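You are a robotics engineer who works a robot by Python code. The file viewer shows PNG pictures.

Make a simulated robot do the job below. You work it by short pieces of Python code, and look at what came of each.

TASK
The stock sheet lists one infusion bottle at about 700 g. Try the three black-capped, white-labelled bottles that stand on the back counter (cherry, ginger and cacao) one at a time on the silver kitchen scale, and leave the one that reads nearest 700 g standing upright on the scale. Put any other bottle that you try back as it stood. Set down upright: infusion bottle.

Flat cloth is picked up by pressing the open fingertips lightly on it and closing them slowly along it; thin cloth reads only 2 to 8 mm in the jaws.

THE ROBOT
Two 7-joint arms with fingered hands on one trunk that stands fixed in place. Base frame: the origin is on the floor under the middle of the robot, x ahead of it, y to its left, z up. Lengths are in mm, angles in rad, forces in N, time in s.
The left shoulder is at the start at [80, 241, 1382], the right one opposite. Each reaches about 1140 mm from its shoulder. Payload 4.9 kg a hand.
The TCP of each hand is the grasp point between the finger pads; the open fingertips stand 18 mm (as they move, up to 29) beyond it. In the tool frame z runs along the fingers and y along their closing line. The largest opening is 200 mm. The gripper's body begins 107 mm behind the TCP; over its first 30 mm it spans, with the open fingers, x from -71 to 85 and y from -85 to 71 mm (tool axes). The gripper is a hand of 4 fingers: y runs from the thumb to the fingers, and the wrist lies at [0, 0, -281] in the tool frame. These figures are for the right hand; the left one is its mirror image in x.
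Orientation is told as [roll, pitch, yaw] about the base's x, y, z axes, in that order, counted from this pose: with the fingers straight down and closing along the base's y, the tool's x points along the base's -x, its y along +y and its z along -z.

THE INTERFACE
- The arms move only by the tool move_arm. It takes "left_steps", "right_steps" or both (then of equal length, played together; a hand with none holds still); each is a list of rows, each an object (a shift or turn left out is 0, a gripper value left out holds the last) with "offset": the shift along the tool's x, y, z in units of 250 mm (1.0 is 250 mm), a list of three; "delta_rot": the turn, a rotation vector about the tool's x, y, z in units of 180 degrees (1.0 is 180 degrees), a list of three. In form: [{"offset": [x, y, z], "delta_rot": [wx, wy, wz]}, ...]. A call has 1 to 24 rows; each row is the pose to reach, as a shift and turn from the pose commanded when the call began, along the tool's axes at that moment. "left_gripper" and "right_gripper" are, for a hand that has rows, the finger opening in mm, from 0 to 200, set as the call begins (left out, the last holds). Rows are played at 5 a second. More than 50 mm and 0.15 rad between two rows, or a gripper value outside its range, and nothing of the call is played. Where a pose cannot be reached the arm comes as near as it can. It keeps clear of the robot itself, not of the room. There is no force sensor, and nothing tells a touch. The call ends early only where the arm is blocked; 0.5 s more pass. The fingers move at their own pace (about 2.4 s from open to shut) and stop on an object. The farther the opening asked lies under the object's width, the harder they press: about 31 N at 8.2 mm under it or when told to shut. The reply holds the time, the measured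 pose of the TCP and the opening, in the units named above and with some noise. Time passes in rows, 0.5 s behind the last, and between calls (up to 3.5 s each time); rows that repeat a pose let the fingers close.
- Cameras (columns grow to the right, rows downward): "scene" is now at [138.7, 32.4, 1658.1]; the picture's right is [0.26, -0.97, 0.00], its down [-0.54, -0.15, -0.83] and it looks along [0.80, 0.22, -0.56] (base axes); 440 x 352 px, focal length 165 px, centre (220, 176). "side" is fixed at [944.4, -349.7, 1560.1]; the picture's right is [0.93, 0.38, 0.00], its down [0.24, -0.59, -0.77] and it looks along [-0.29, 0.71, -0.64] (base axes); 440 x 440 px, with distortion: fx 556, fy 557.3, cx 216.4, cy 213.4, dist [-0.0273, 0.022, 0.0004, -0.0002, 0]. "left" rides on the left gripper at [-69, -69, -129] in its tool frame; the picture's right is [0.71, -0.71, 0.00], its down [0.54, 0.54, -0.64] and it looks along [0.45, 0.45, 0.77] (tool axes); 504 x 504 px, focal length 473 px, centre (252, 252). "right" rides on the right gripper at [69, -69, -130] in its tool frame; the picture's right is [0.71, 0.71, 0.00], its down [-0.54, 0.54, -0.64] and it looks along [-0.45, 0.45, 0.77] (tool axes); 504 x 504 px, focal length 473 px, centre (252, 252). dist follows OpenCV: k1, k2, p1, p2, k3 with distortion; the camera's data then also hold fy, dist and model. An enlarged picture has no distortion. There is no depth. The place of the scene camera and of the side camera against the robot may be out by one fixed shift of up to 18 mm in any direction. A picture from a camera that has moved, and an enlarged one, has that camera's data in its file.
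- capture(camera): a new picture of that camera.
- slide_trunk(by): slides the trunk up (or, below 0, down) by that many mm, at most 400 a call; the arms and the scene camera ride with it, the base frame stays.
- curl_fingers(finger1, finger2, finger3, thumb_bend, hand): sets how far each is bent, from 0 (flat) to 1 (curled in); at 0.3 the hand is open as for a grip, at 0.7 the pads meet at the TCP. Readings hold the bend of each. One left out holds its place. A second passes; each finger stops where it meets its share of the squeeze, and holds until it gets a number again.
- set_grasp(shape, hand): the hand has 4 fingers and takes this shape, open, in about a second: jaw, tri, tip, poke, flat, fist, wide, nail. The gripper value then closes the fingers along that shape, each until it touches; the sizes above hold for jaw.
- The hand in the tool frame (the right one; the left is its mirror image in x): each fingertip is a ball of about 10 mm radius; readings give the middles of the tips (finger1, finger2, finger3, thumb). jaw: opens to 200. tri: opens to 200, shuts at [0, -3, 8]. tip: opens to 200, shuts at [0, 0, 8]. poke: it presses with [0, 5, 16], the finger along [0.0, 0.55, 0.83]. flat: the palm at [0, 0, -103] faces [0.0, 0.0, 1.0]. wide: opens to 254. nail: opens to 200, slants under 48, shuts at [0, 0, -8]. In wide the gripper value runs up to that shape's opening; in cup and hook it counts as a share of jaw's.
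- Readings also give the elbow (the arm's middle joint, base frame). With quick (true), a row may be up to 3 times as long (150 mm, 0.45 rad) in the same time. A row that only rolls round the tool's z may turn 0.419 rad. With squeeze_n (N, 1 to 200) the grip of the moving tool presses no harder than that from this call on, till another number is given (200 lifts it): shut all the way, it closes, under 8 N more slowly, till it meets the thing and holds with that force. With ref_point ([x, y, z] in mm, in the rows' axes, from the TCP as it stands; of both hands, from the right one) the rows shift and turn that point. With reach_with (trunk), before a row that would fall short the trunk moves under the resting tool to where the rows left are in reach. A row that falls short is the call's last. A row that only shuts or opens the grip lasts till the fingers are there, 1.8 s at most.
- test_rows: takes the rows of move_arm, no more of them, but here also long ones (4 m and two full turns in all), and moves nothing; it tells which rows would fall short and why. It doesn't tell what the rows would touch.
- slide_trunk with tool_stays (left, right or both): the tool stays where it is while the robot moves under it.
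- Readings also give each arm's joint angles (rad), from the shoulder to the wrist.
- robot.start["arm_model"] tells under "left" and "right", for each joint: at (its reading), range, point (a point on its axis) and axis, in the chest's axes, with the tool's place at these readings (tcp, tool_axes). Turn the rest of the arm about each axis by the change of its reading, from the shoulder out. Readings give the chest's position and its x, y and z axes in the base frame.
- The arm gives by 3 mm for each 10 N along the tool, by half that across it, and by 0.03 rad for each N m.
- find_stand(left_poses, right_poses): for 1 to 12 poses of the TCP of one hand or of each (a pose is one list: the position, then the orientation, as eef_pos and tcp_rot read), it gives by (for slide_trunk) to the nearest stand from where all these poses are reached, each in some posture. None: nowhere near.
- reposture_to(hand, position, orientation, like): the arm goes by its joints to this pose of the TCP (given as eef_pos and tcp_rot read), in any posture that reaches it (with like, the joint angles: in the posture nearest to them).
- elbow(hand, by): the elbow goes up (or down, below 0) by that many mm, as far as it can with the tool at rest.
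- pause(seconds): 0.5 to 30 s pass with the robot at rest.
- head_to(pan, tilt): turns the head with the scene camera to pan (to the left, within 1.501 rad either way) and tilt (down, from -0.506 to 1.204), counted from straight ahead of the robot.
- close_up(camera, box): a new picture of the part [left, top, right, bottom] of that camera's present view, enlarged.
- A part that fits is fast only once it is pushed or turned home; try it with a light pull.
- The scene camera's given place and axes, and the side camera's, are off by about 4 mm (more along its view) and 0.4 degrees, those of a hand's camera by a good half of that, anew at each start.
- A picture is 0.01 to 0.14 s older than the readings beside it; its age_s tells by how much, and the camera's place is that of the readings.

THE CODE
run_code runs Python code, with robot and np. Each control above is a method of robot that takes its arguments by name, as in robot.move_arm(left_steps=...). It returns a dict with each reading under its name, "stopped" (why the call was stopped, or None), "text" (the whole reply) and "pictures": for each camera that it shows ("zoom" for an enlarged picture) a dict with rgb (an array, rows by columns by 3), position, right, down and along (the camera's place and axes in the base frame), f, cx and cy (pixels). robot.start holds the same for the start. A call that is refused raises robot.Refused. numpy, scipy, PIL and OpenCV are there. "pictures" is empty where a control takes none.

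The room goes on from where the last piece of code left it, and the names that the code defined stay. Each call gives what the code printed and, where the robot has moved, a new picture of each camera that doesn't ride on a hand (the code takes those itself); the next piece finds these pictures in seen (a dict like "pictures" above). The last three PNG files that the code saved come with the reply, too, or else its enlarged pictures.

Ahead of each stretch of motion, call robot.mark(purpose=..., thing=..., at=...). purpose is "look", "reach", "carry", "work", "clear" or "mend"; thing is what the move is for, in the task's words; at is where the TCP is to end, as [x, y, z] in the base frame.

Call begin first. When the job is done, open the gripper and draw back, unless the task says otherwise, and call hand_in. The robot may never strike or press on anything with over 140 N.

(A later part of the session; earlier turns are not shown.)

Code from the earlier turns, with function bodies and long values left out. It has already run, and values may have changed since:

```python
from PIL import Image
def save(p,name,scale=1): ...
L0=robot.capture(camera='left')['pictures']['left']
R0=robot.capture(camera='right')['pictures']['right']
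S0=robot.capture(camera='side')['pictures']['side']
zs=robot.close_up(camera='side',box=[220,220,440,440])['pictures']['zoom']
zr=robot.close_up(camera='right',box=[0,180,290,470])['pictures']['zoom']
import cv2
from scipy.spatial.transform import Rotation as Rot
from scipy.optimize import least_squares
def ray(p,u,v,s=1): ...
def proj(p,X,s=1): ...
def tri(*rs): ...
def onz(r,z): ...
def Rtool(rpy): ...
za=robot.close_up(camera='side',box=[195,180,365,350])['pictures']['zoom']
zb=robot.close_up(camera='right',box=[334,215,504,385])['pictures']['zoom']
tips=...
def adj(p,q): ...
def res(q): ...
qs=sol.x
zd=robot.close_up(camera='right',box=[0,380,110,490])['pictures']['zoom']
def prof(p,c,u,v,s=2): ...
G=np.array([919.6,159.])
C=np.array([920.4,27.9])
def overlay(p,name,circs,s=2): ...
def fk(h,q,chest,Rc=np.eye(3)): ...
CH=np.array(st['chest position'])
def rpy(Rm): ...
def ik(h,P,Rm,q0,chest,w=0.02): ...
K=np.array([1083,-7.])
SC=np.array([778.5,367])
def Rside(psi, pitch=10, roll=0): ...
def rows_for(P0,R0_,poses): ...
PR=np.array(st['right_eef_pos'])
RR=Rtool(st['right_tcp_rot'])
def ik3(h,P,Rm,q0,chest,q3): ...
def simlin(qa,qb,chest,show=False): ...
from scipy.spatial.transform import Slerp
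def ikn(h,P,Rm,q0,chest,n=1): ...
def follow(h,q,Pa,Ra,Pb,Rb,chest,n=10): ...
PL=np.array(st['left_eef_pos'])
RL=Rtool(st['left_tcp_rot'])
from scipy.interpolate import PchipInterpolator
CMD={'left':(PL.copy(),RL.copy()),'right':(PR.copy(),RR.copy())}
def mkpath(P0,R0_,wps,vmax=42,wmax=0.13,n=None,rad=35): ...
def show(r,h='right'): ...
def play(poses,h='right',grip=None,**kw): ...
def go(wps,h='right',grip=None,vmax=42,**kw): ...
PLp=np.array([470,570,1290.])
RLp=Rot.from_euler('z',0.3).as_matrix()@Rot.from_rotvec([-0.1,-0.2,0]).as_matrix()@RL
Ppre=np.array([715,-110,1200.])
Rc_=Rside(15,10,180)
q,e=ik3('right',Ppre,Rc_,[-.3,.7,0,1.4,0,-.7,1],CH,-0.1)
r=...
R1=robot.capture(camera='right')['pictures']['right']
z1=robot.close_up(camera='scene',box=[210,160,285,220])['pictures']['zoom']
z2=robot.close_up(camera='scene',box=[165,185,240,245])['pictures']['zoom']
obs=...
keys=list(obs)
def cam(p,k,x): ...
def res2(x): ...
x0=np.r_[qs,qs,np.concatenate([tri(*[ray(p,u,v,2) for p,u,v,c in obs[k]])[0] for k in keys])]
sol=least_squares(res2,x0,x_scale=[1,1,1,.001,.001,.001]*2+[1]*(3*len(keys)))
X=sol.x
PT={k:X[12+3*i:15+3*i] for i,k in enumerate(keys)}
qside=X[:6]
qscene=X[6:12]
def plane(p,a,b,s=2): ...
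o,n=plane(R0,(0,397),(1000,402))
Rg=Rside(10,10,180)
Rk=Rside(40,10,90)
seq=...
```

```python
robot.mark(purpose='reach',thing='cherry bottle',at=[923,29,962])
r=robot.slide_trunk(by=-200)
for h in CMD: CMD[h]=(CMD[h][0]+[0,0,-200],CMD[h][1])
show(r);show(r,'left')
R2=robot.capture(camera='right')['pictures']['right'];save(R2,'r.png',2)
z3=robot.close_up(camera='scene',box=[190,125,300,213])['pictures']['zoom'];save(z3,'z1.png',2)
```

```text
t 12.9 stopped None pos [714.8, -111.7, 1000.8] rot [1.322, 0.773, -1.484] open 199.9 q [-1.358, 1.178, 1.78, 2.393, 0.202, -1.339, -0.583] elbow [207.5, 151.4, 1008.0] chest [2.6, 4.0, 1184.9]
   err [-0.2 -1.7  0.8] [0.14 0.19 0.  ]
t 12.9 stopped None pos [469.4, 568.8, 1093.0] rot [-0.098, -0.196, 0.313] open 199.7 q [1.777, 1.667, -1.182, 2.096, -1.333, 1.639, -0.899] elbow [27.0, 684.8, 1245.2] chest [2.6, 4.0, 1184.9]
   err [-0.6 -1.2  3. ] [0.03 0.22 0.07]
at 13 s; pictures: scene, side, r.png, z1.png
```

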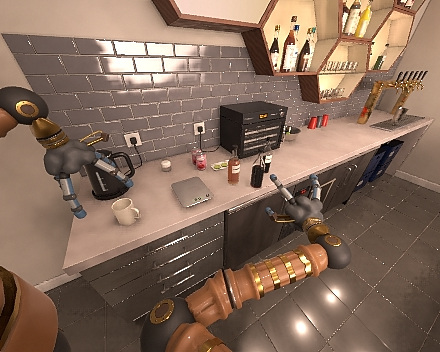

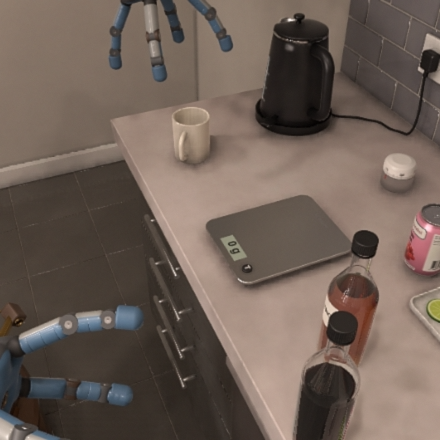

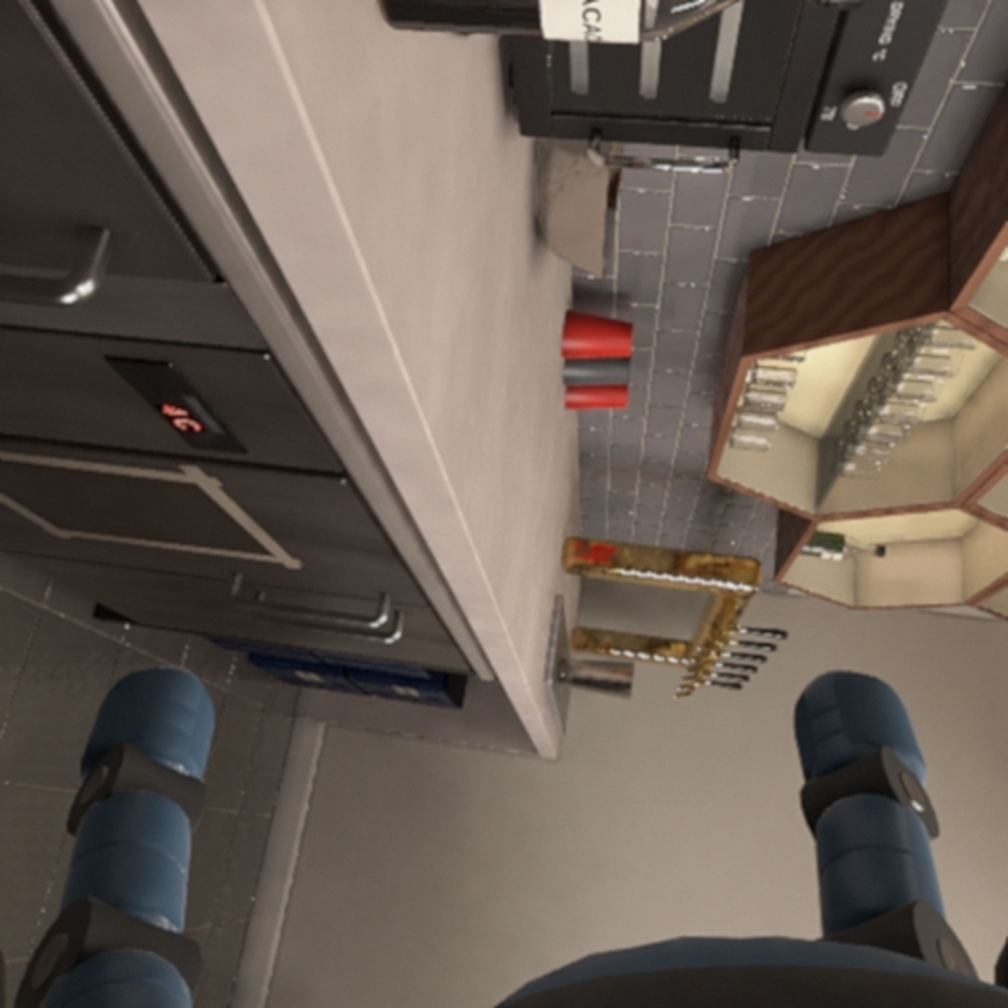

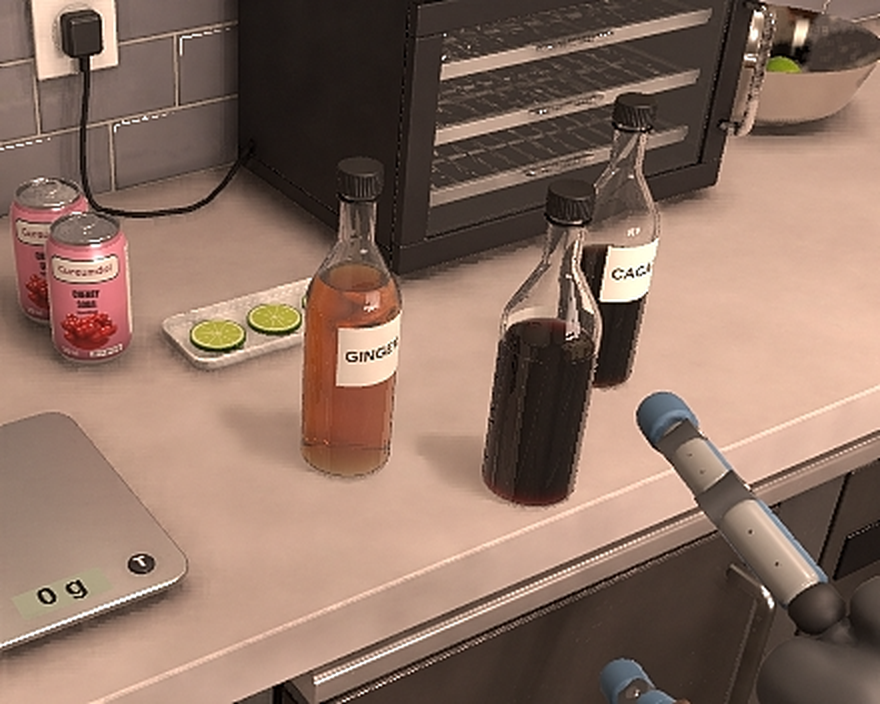

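```python
o,n=plane(R0,(0,397),(1000,402))
for p,uv in((R2,(264,0)),(R2,(380,365)),(R2,(470,570)),(adj(z3,qscene),(95,704)),(adj(z3,qscene),(880,388))):
    o2,d=ray(p,*uv,2);print(o2+d*((o-o2)@n)/(d@n))
for k,uv in(('G',(360,166)),('C',(571,190)),('K',(637,101))):
    print(k,tri(ray(adj(z3,qscene),*uv,2),ray(*obs[k][0][:3],2)),PT[k])
ze=robot.close_up(camera='right',box=[100,0,400,300])['pictures']['zoom']
def edgefit(p,u0,u1,vs):
    g=cv2.GaussianBlur(p['rgb'].astype(float).mean(2),(0,0),1);out=[]
    for v,a,b in zip(vs,u0,u1):
        out.append((a+int(np.argmax(g[v,a:b]))+.5,v+.5))
    return out
vs=np.arange(4,250,30);ug=(132+vs*(188-132)/183.).astype(int)
e=edgefit(R2,ug-10,ug+10,vs);print(e)
for uv in e:
    o2,d=ray(R2,*uv);print(o2+d*((o-o2)@n)/(d@n))
circ=[]
for k in 'GCK':
    c=PT[k][:2]
    for zz,rr in[(875,30),(880,32),(1008,32),(PT[k][2],15)]:circ.append(([*c,zz],rr))
overlay(adj(z3,qscene),'o1.png',circ);overlay(zr,'o2.png',circ);overlay(R2,'o3.png',circ)
```

```text
[929.52 -33.67 874.69]
[1154.77 -237.03  848.3 ]
[1478.53 -569.21  852.61]
[652.01 260.47 861.02]
[1147.34 -238.56  857.9 ]
G (array([ 923.93,  162.97, 1101.64]), [0.3, 0.3]) [ 923.66  162.93 1102.17]
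C (array([ 925.6 ,   29.98, 1100.68]), [0.9, 0.9]) [ 924.35   30.01 1102.45]
K (array([1078.37,   -6.3 , 1107.53]), [2.2, 2.2]) [1079.04   -5.49 1109.29]
[(np.float64(130.5), np.float64(4.5)), (np.float64(142.5), np.float64(34.5)), (np.float64(154.5), np.float64(64.5)), (np.float64(166.5), np.float64(94.5)), (np.float64(178.5), np.float64(124.5)), (np.float64(188.5), np.float64(154.5)), (np.float64(197.5), np.float64(184.5)), (np.float64(195.5), np.float64(214.5)), (np.float64(203.5), np.float64(244.5))]
[935.9  -36.37 870.7 ]
[955.18 -56.31 871.13]
[977.55 -79.46 871.63]
[1003.84 -106.66  872.22]
[1035.17 -139.08  872.92]
[1078.2  -179.86  869.93]
[1135.97 -232.71  863.9 ]
[1264.62 -325.32  823.92]
[1401.05 -441.64  800.67]
at 13 s; pictures: o1.png, o2.png, o3.png
```

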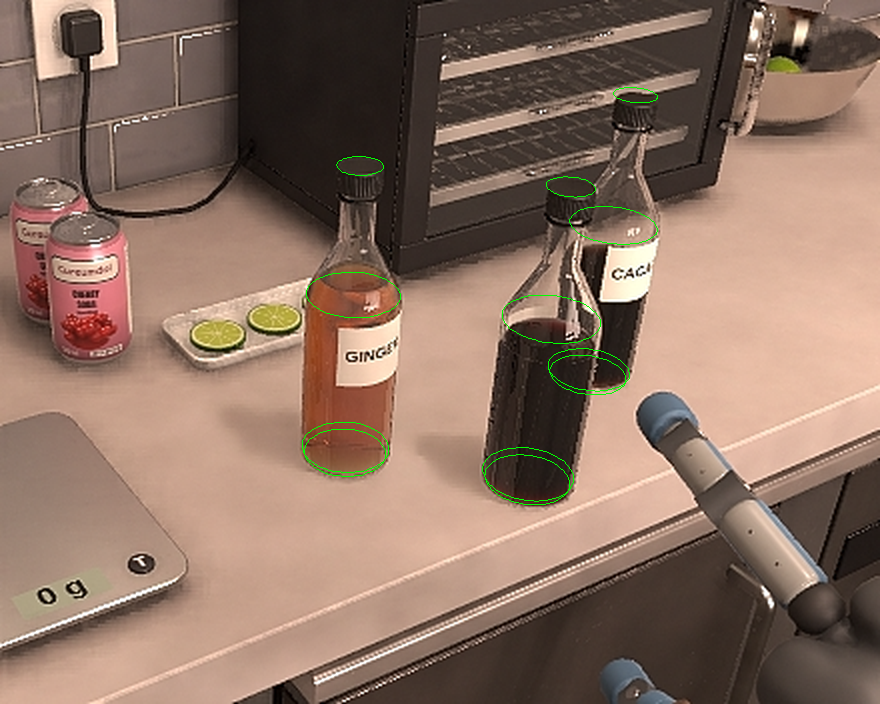

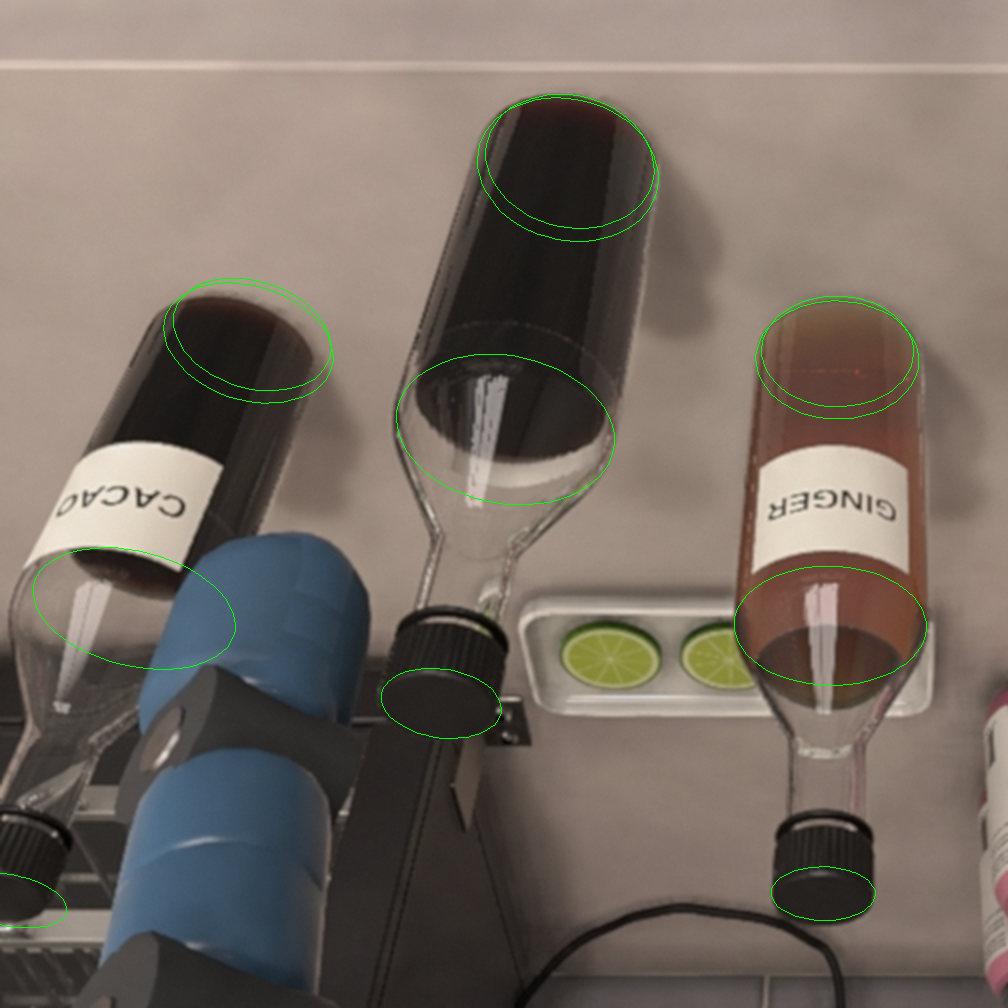

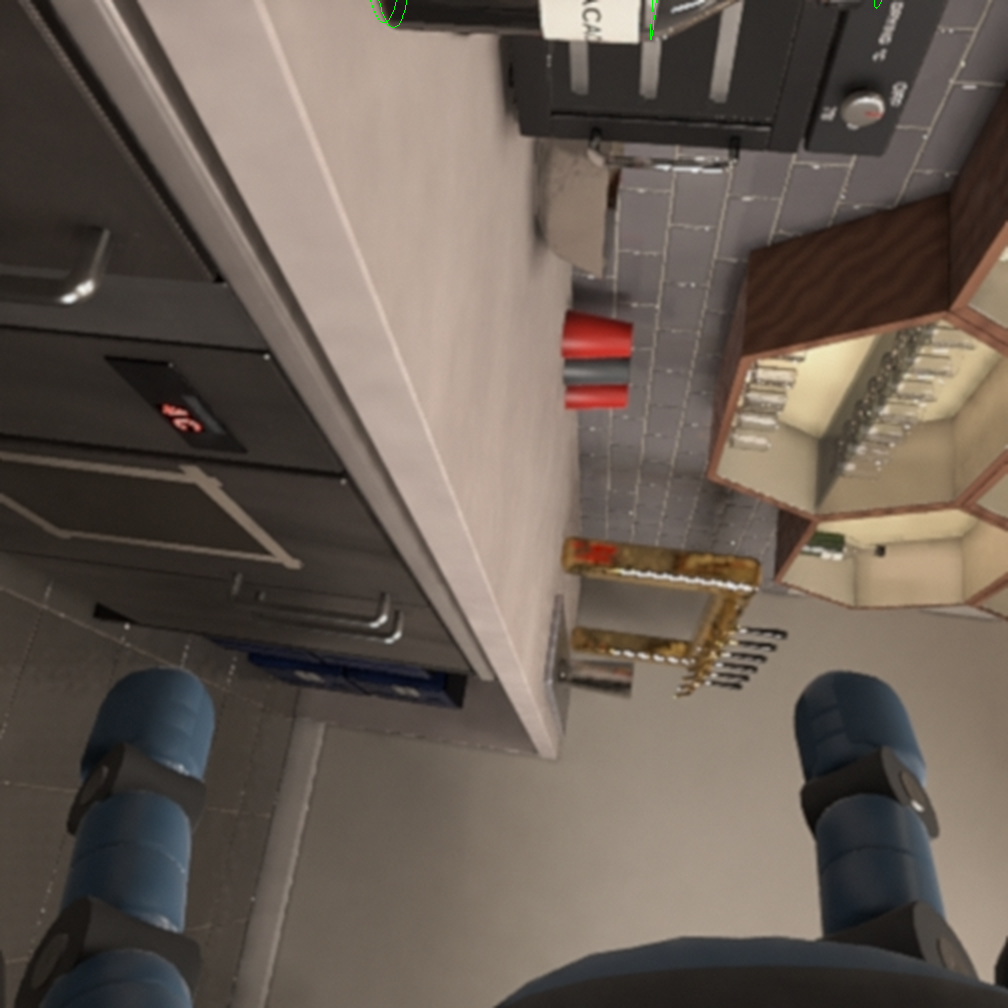

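```python
def fw(psi): return np.array([np.cos(np.radians(psi)),np.sin(np.radians(psi)),0])
C=np.array([924.5,30.]);G=np.array([923.8,163.]);K=np.array([1089,-6.]);ZG=956
gC=np.array([*C,ZG])-3*fw(15)
robot.mark(purpose='reach',thing='cherry bottle',at=[float(x) for x in gC])
r=go([(gC-140*fw(15)+[0,-25,22],Rc_),(gC-80*fw(15)+[0,0,8],Rc_)],grip=140)
print(r['right_fingertips'])
R3=robot.capture(camera='right')['pictures']['right']
def bcirc(c,z0=872):
    return [([*c,z0+dz],rr) for dz,rr in[(0,30),(4,32.3),(60,32.3),(134,32.3),(183,12),(229,15)]]
overlay(R3,'o1.png',bcirc(C)+bcirc(K))
```

```text
t 14.9 stopped None pos [845.5, 6.9, 964.3] rot [1.323, 0.771, -1.486] open 138.8 q [-1.316, 1.222, 1.698, 1.951, 0.141, -0.93, -0.63] elbow [225.9, 153.5, 1024.9] chest [2.5, 3.6, 1180.5]
   err [ 1.17 -1.62  0.3 ] [ 0.03  0.14 -0.15]
["right joints allow a turn about the tool's z of: [4.887, -3.665]"]
[[78.9, 0.0, 7.8], [-0.4, 77.9, 8.2], [-78.5, 0.2, 8.2], [0.2, -78.1, 8.9]]
at 15 s; pictures: scene, side, o1.png
```

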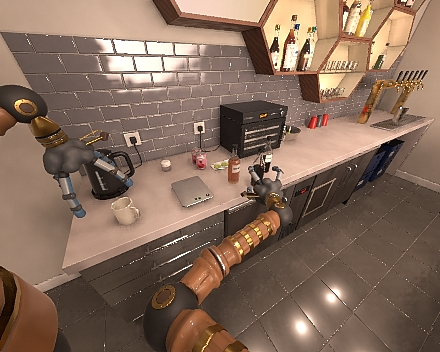

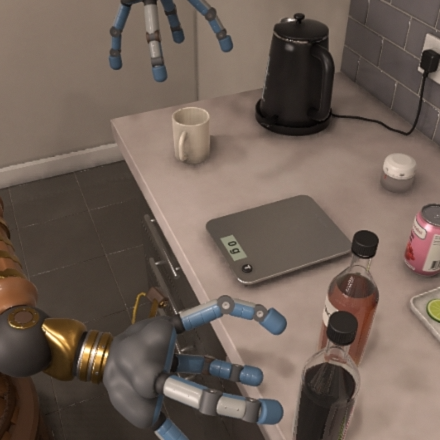

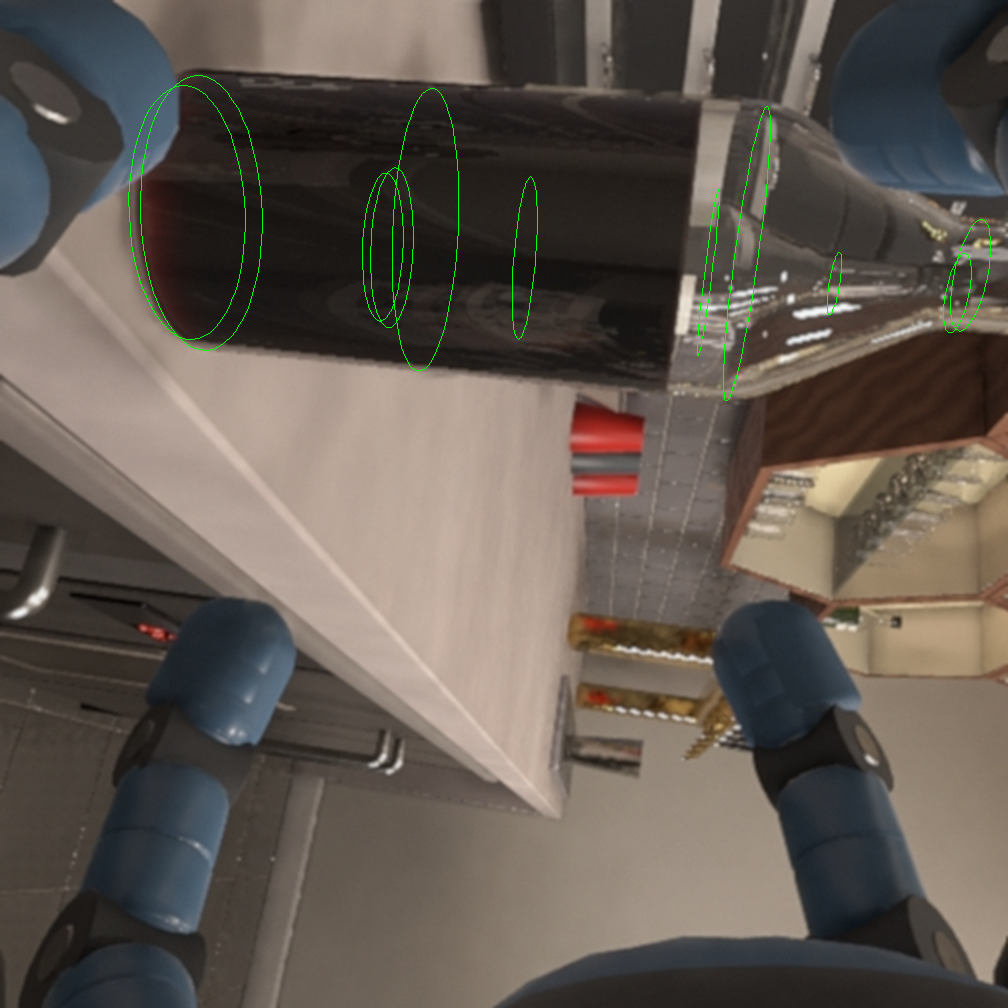

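```python
zf=robot.close_up(camera='side',box=[110,260,290,440])['pictures']['zoom'];save(zf,'zf.png',2)
zg=robot.close_up(camera='scene',box=[235,150,305,206])['pictures']['zoom'];save(zg,'zg.png',2)
Pm=np.array(r['right_eef_pos']);Rm=Rtool(r['right_tcp_rot'])
for t in r['right_fingertips']:
    Xt=Pm+Rm@np.array(t);print(t,Xt,proj(adj(zf,qside),Xt,2),proj(adj(zg,qscene),Xt,2))
```

```text
[78.9, 0.0, 7.8] [ 848.13   65.25 1017.91] [807.38 323.52] [201.12 238.14]
[-0.4, 77.9, 8.2] [ 876.82  -42.14 1016.74] [786.53 739.53] [484.42 240.3 ]
[-78.5, 0.2, 8.2] [858.13 -47.26 908.29] [678.77 978.05] [450.32 488.75]
[0.2, -78.1, 8.9] [830.4   60.24 908.57] [713.4  577.65] [181.47 487.1 ]
at 15 s; pictures: zf.png, zg.png
```

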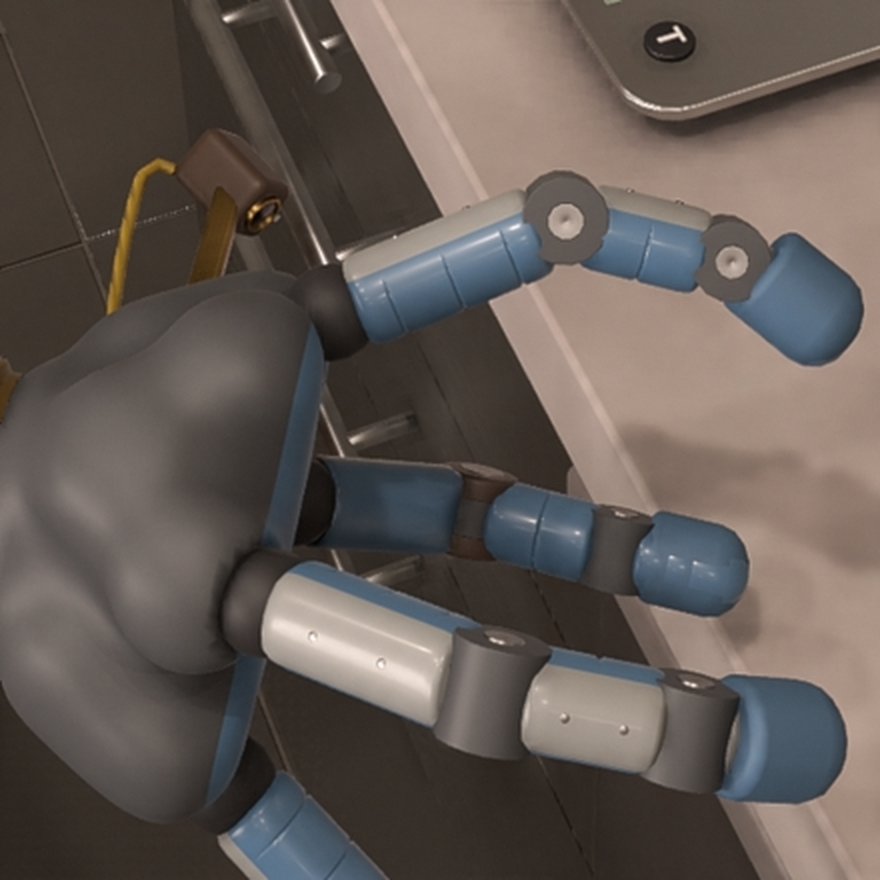

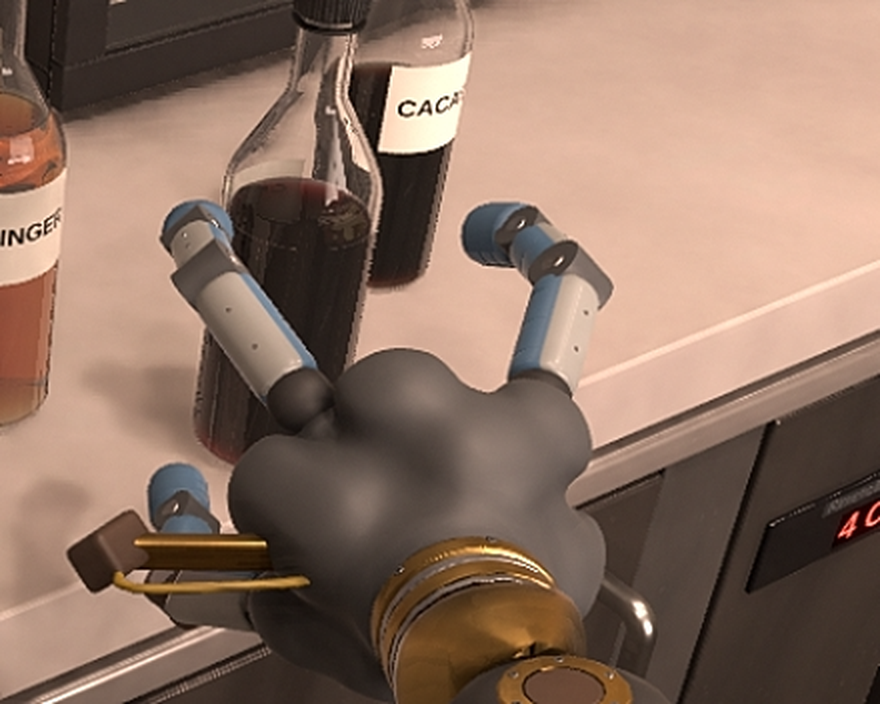

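```python
for nm,uv,yy in(('base',(330,312),0),('j1',(566,220),11),('j2',(732,262),10),('tip',(812,315),0),('end',(863,310),0),('tipin',(818,366),0),('knuckle top',(566,170),0)):
    o,d=ray(adj(zf,qside),*uv,2);o=Rm.T@(o-Pm);d=Rm.T@d
    print(nm,o+d*(yy-o[1])/d[1])
```

```text
base [  58.07    0.   -106.45]
j1 [ 92.14  11.   -55.69]
j2 [ 90.43  10.   -14.51]
tip [81.14  0.    8.5 ]
end [84.85  0.   20.49]
tipin [69.42  0.   12.36]
knuckle top [103.16   0.   -57.43]
at 15 s; pictures: none, as the robot has not moved
```

```python
ZG=957;Rc_=Rside(15,5,180)
gC=np.array([*C,ZG])-6*fw(15)+[-1,1.2,0]
robot.mark(purpose='reach',thing='cherry bottle',at=[float(x) for x in gC])
r=go([(gC-30*fw(15)+[0,0,2],Rc_),(gC,Rc_)],vmax=30)
R4=robot.capture(camera='right')['pictures']['right'];overlay(R4,'o1.png',bcirc(C))
zg=robot.close_up(camera='scene',box=[222,145,292,201])['pictures']['zoom'];save(zg,'zg.png',2)
```

```text
t 16.4 stopped None pos [920.2, 28.7, 957.0] rot [1.448, 0.779, -1.399] open 140.2 q [-1.196, 1.168, 1.641, 1.7, 0.305, -0.782, -0.721] elbow [268.3, 126.1, 1008.6] chest [3.6, 4.1, 1182.5]
   err [ 2.5  -0.95  0.  ] [-0.14 -0.04 -0.19]
["right joints allow a turn about the tool's z of: [4.887, -6.283]"]
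at 16 s; pictures: scene, side, o1.png, zg.png
```

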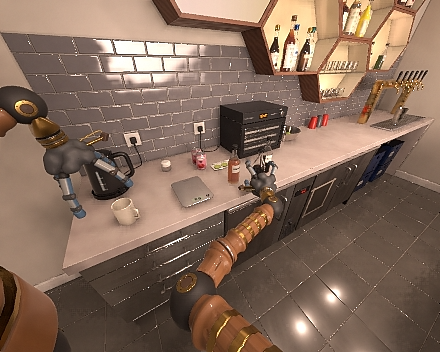

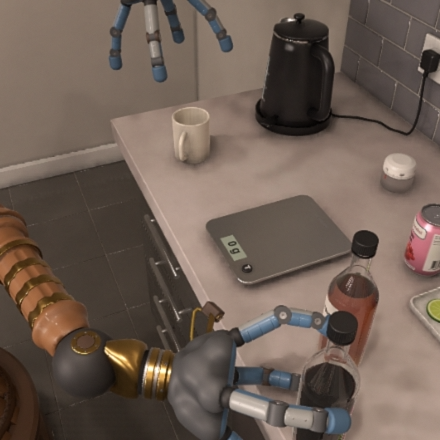

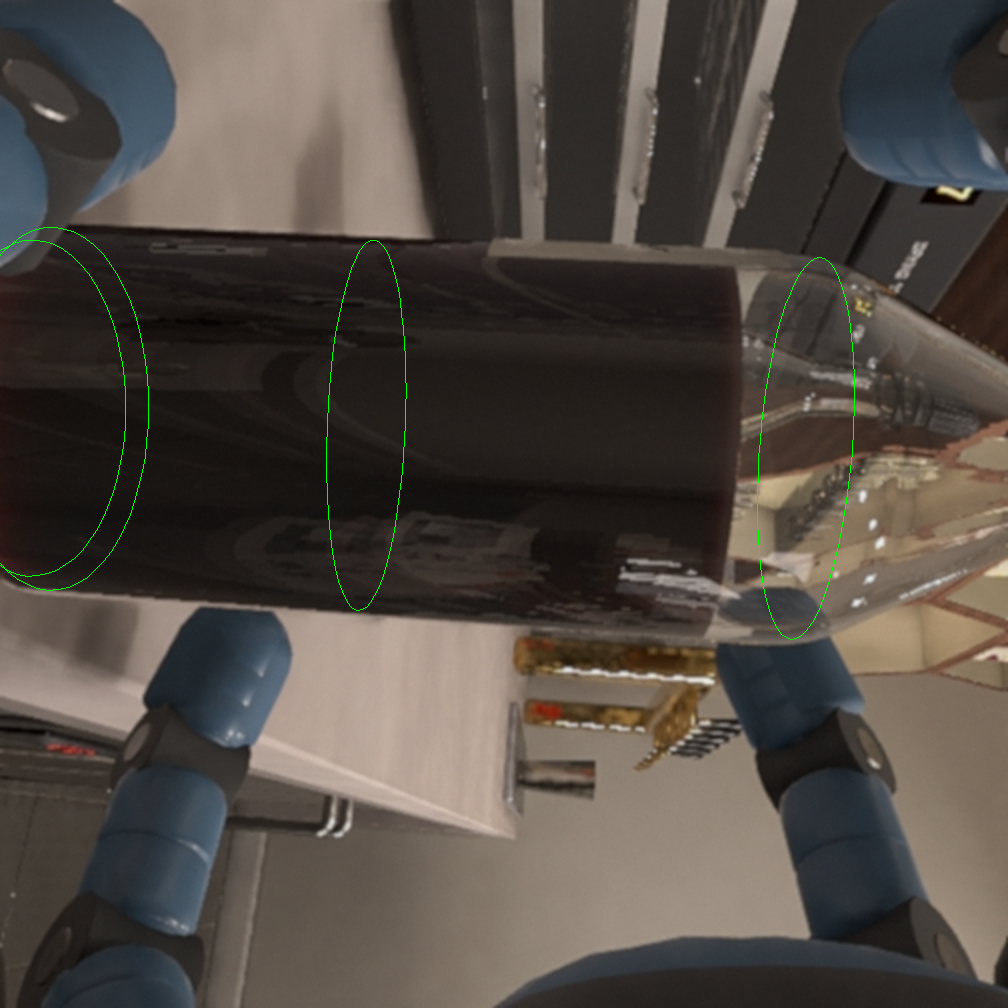

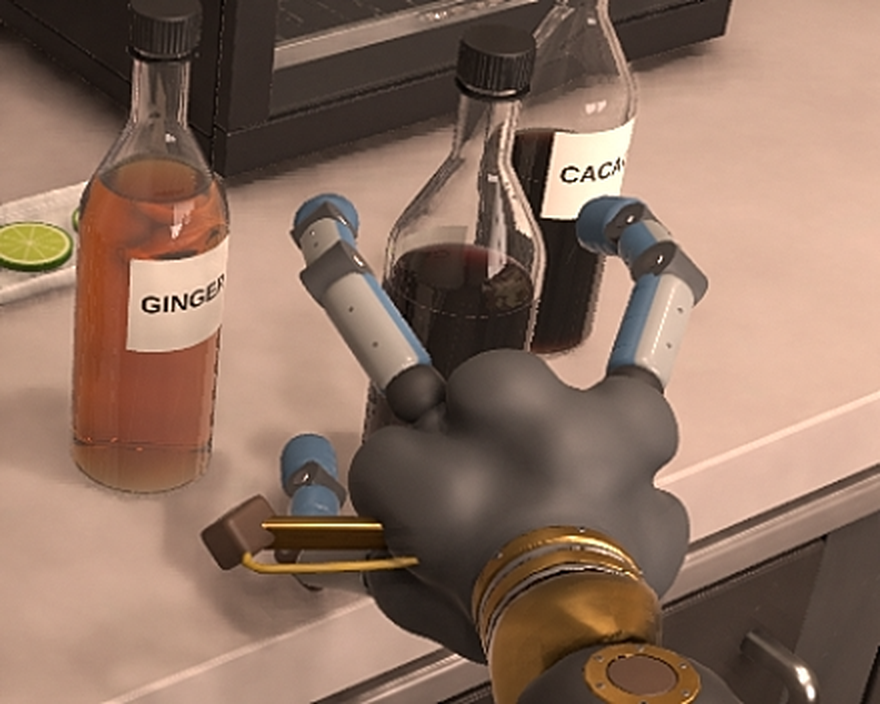

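```python
def hold(grip,h='right',n=1,**kw):
    r=play([CMD[h]]*n,h,grip,**kw);print(r[h+'_fingertips'],r[h+'_bend']);return r
r=hold(80)
R5=robot.capture(camera='right')['pictures']['right'];overlay(R5,'o1.png',bcirc(C))
zg=robot.close_up(camera='scene',box=[222,145,292,201])['pictures']['zoom'];save(zg,'zg.png',2)
```

```text
t 18.9 stopped None pos [917.9, 28.1, 955.2] rot [1.446, 0.784, -1.403] open 89.2 q [-1.197, 1.169, 1.642, 1.703, 0.302, -0.785, -0.717] elbow [268.0, 126.3, 1003.0] chest [5.2, 4.7, 1183.1]
   err [ 0.2  -1.55 -1.8 ] [ 0.12  0.09 -0.34]
["right joints allow a turn about the tool's z of: [4.887, -6.283]"]
[[48.3, -5.5, 3.7], [-5.8, 47.9, 5.1], [-49.1, 5.0, 6.0], [0.0, -53.6, 6.4]] [0.56, 0.55, 0.55, 0.52]
at 19 s; pictures: scene, side, o1.png, zg.png
```

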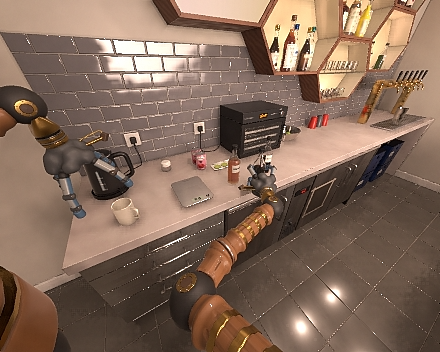

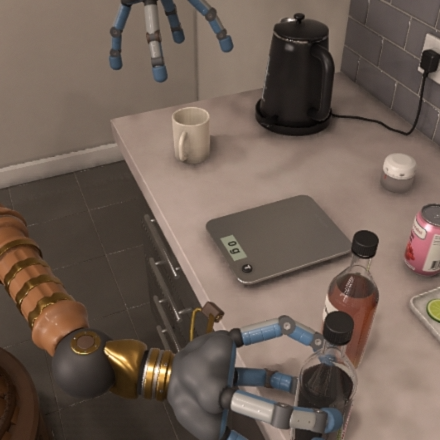

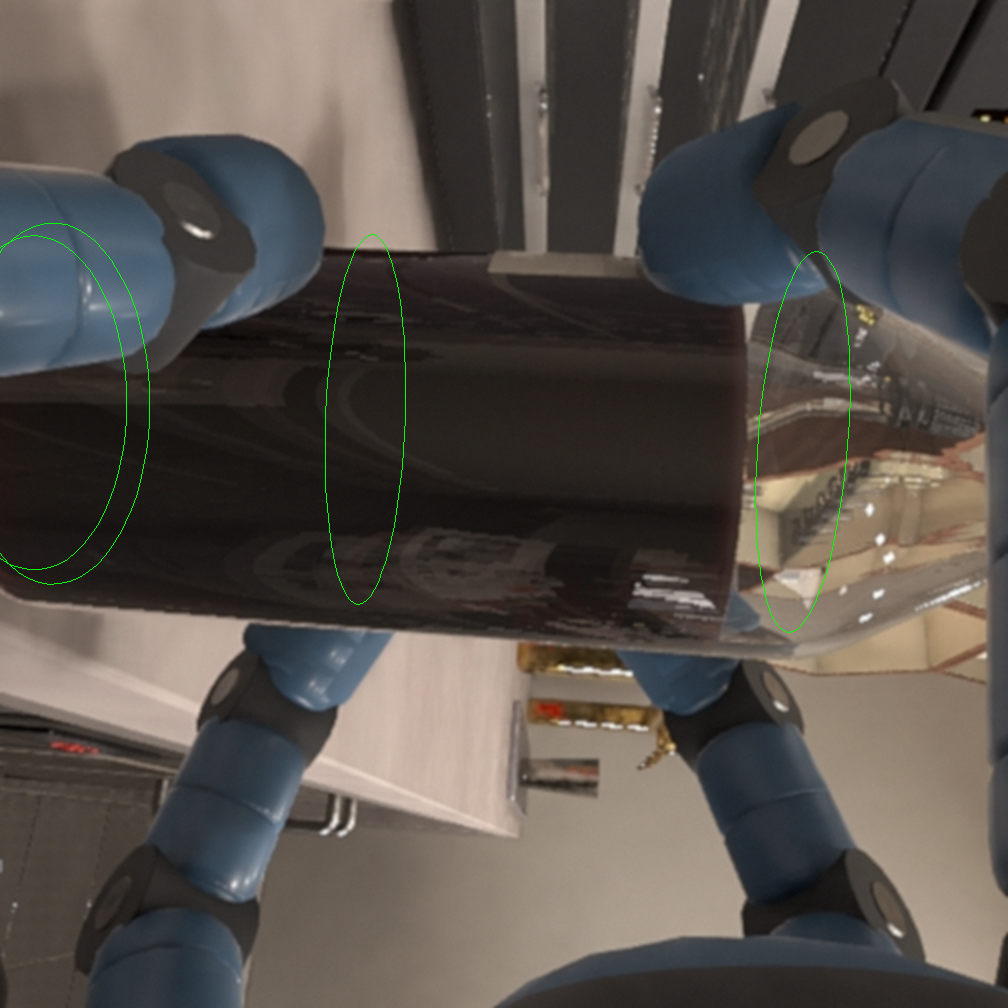

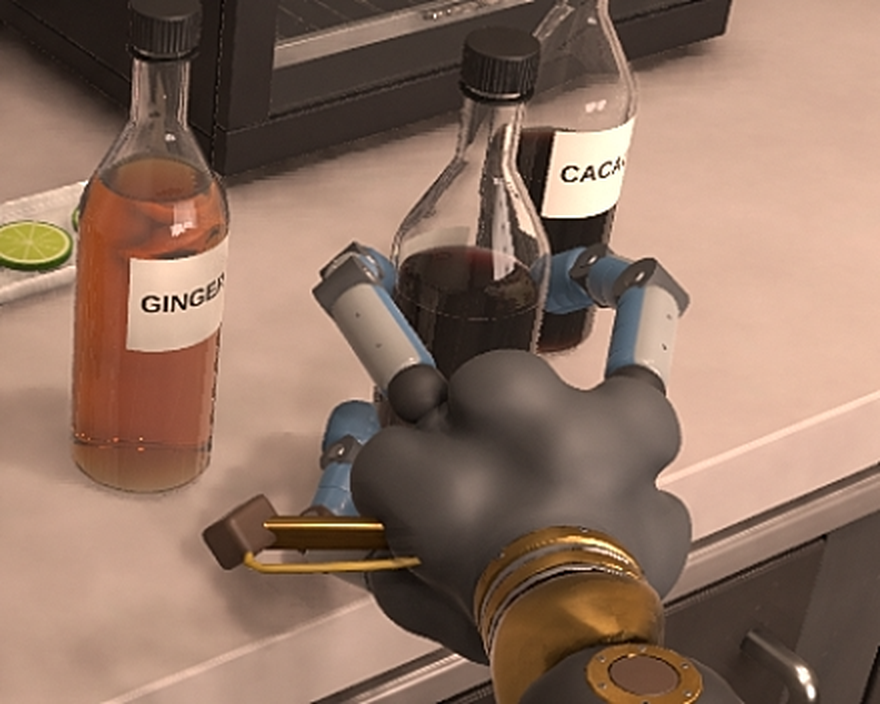

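```python
SC=np.array([779.,369.]);DZ=20
gS=np.array([*SC,ZG+DZ])-6*fw(15)
robot.mark(purpose='carry',thing='cherry bottle',at=[float(x) for x in gS])
r=go([(gC+[0,0,25],Rc_),(gC+[-10,0,50],Rc_)],vmax=25)
print(r['right_fingertips'])
R6=robot.capture(camera='right')['pictures']['right'];save(R6,'o1.png',2)
zg=robot.close_up(camera='scene',box=[222,135,292,191])['pictures']['zoom'];save(zg,'zg.png',2)
```

```text
t 21.1 stopped None pos [907.5, 30.0, 1007.1] rot [1.445, 0.779, -1.4] open 88.8 q [-1.222, 1.244, 1.618, 1.78, 0.192, -0.829, -0.674] elbow [264.4, 140.3, 1039.8] chest [5.2, 4.8, 1183.2]
   err [-0.2   0.35  0.1 ] [-0.17  0.08 -0.12]
["right joints allow a turn about the tool's z of: [4.887, -6.283]"]
[[44.9, -7.0, 5.7], [-7.0, 46.2, 5.2], [-49.8, 5.3, 6.2], [0.3, -52.5, 5.8]]
at 21 s; pictures: scene, side, o1.png, zg.png
```

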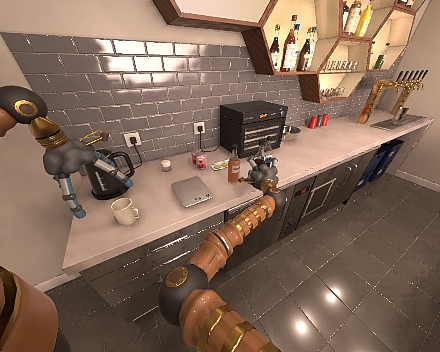

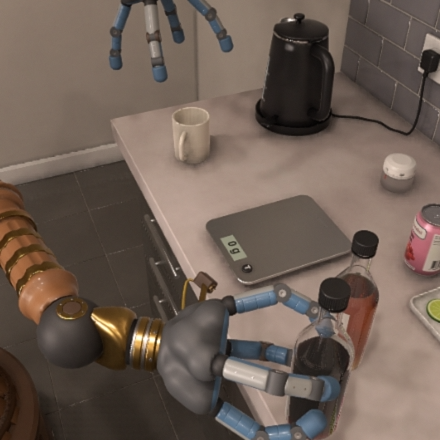

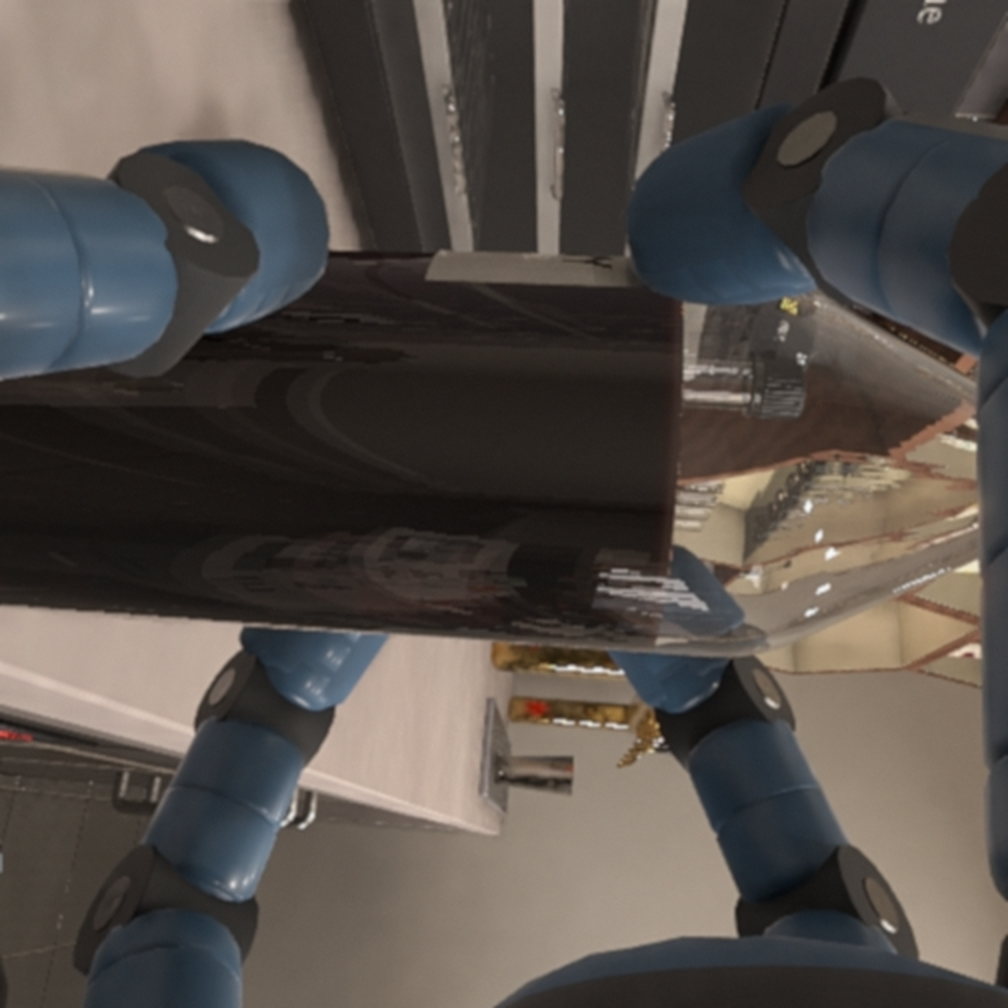

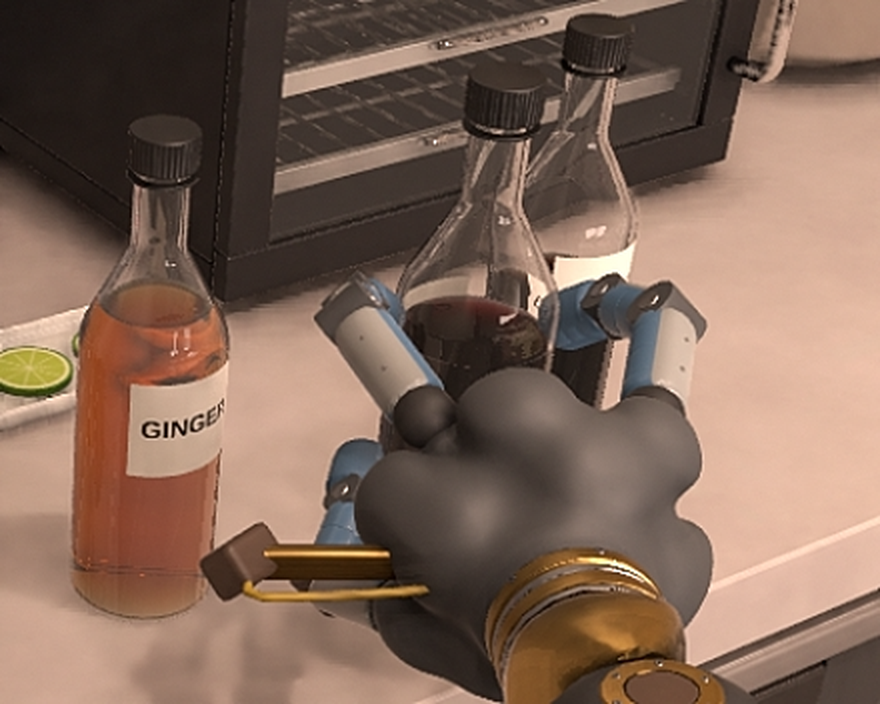

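```python
def level(p,row=215):
    g=p['rgb'][row-12:row+12].astype(float).mean((0,2));return g
R7=robot.capture(camera='right')['pictures']['right']
r=hold(62)
R8=robot.capture(camera='right')['pictures']['right']
Image.fromarray(np.hstack([R6['rgb'],R7['rgb'],R8['rgb']])).save('o1.png')
zg=robot.close_up(camera='scene',box=[222,135,292,191])['pictures']['zoom'];save(zg,'zg.png',2)
zf=robot.close_up(camera='side',box=[200,260,380,440])['pictures']['zoom'];save(zf,'zf.png',2)
```

```text
t 21.8 stopped None pos [907.5, 29.9, 1007.1] rot [1.445, 0.779, -1.4] open 88.8 q [-1.222, 1.244, 1.618, 1.78, 0.192, -0.829, -0.674] elbow [264.4, 140.3, 1039.8] chest [5.2, 4.8, 1183.2]
   err [-0.2   0.25  0.1 ] [-0.17  0.08 -0.12]
["right joints allow a turn about the tool's z of: [4.887, -6.283]"]
[[47.1, -6.7, 4.2], [-7.0, 46.2, 5.2], [-49.8, 5.3, 6.2], [0.3, -52.5, 5.8]] [0.56, 0.56, 0.54, 0.52]
at 22 s; pictures: scene, side, o1.png, zg.png, zf.png
```

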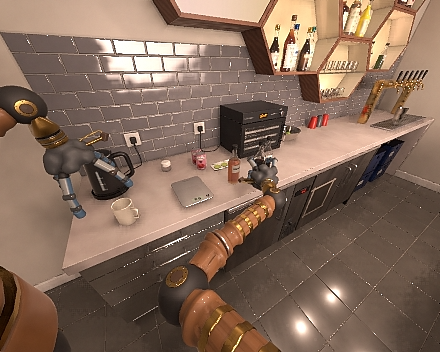

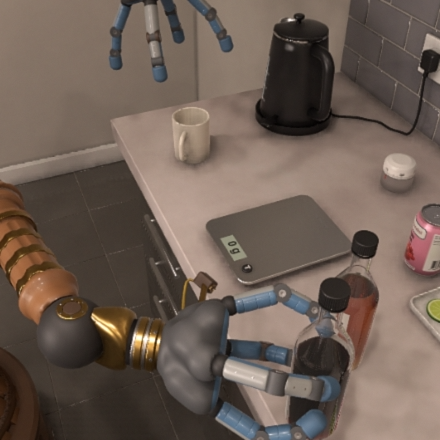

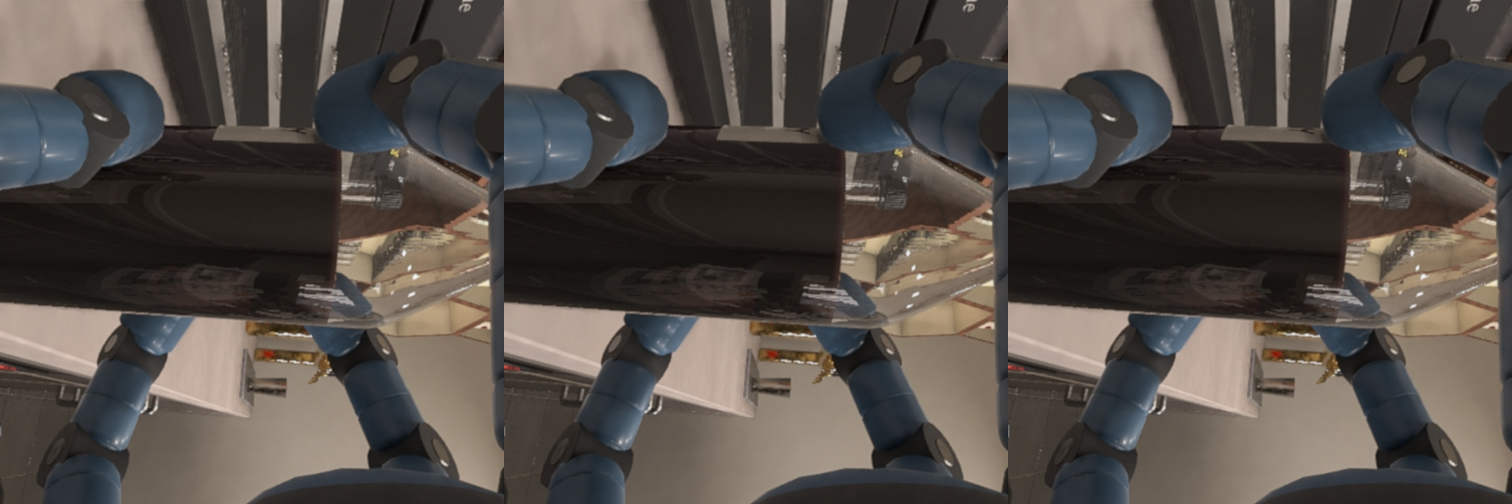

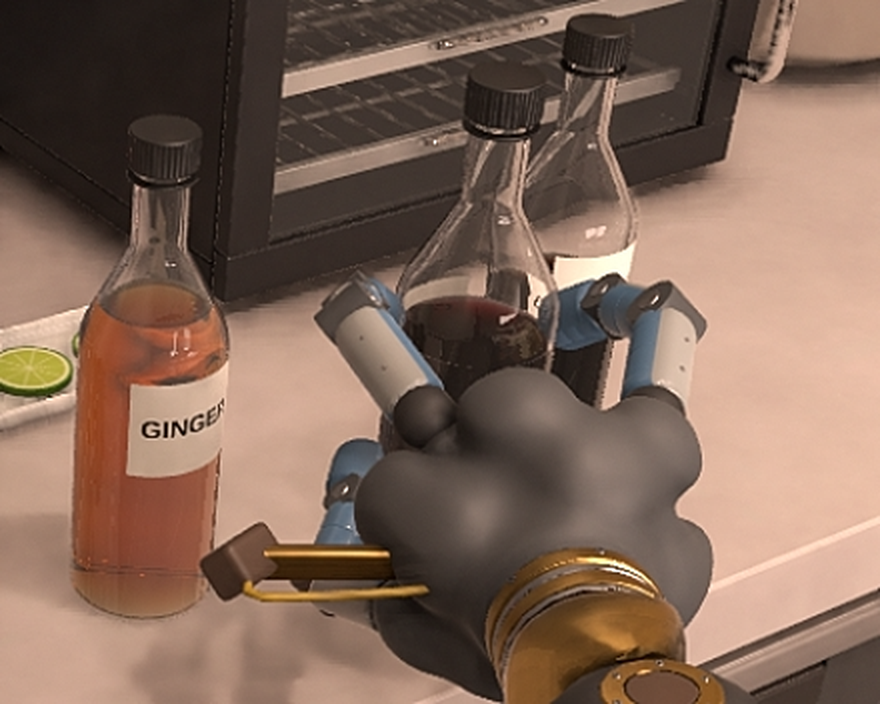

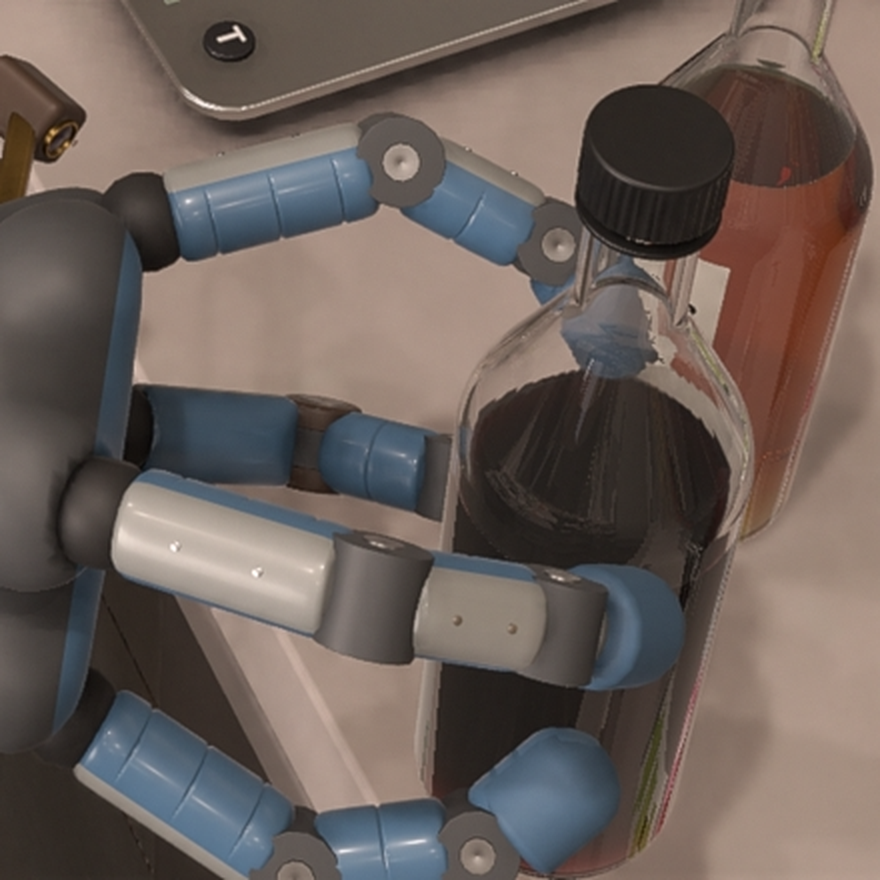

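```python
gS=np.array([*SC,989.])-4*fw(15)
pth=mkpath(*CMD['right'],[([850,85,1012],Rc_),([808,165,1014],Rc_),([778,320,1014],Rc_),(gS+[0,0,12],Rc_)],vmax=32)
t=robot.test_rows(right_steps=rows_for(*CMD['right'],pth));print(len(pth),t['text'])
if 'every row' in t['text']:
    robot.mark(purpose='carry',thing='cherry bottle',at=[float(x) for x in gS])
    r=play(pth);print(r['right_fingertips'])
    R9=robot.capture(camera='right')['pictures']['right']
    Image.fromarray(np.hstack([R8['rgb'],R9['rgb']])).save('o1.png')
    zf=robot.close_up(camera='side',box=[170,110,370,310])['pictures']['zoom'];save(zf,'zf.png',2)
```

```text
15 every row is in reach
right fingertips at the last pose, as now bent (base frame): [[772.0, 407.0, 1029.0], [792.0, 333.0, 1029.0], [788.0, 331.0, 969.0], [768.0, 404.0, 964.0]]
t 25.3 stopped None pos [775.4, 368.8, 1000.7] rot [1.446, 0.78, -1.399] open 88.8 q [-1.618, 1.306, 1.6, 1.457, 0.019, -0.112, -0.548] elbow [102.1, 190.5, 1065.8] chest [3.1, 5.9, 1181.2]
   err [ 0.26  0.84 -0.3 ] [-0.1   0.05 -0.11]
["right joints allow a turn about the tool's z of: [0.0, -4.363]"]
[[47.1, -6.7, 4.2], [-7.0, 46.2, 5.2], [-49.8, 5.3, 6.2], [0.3, -52.5, 5.8]]
at 25 s; pictures: scene, side, o1.png, zf.png
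```

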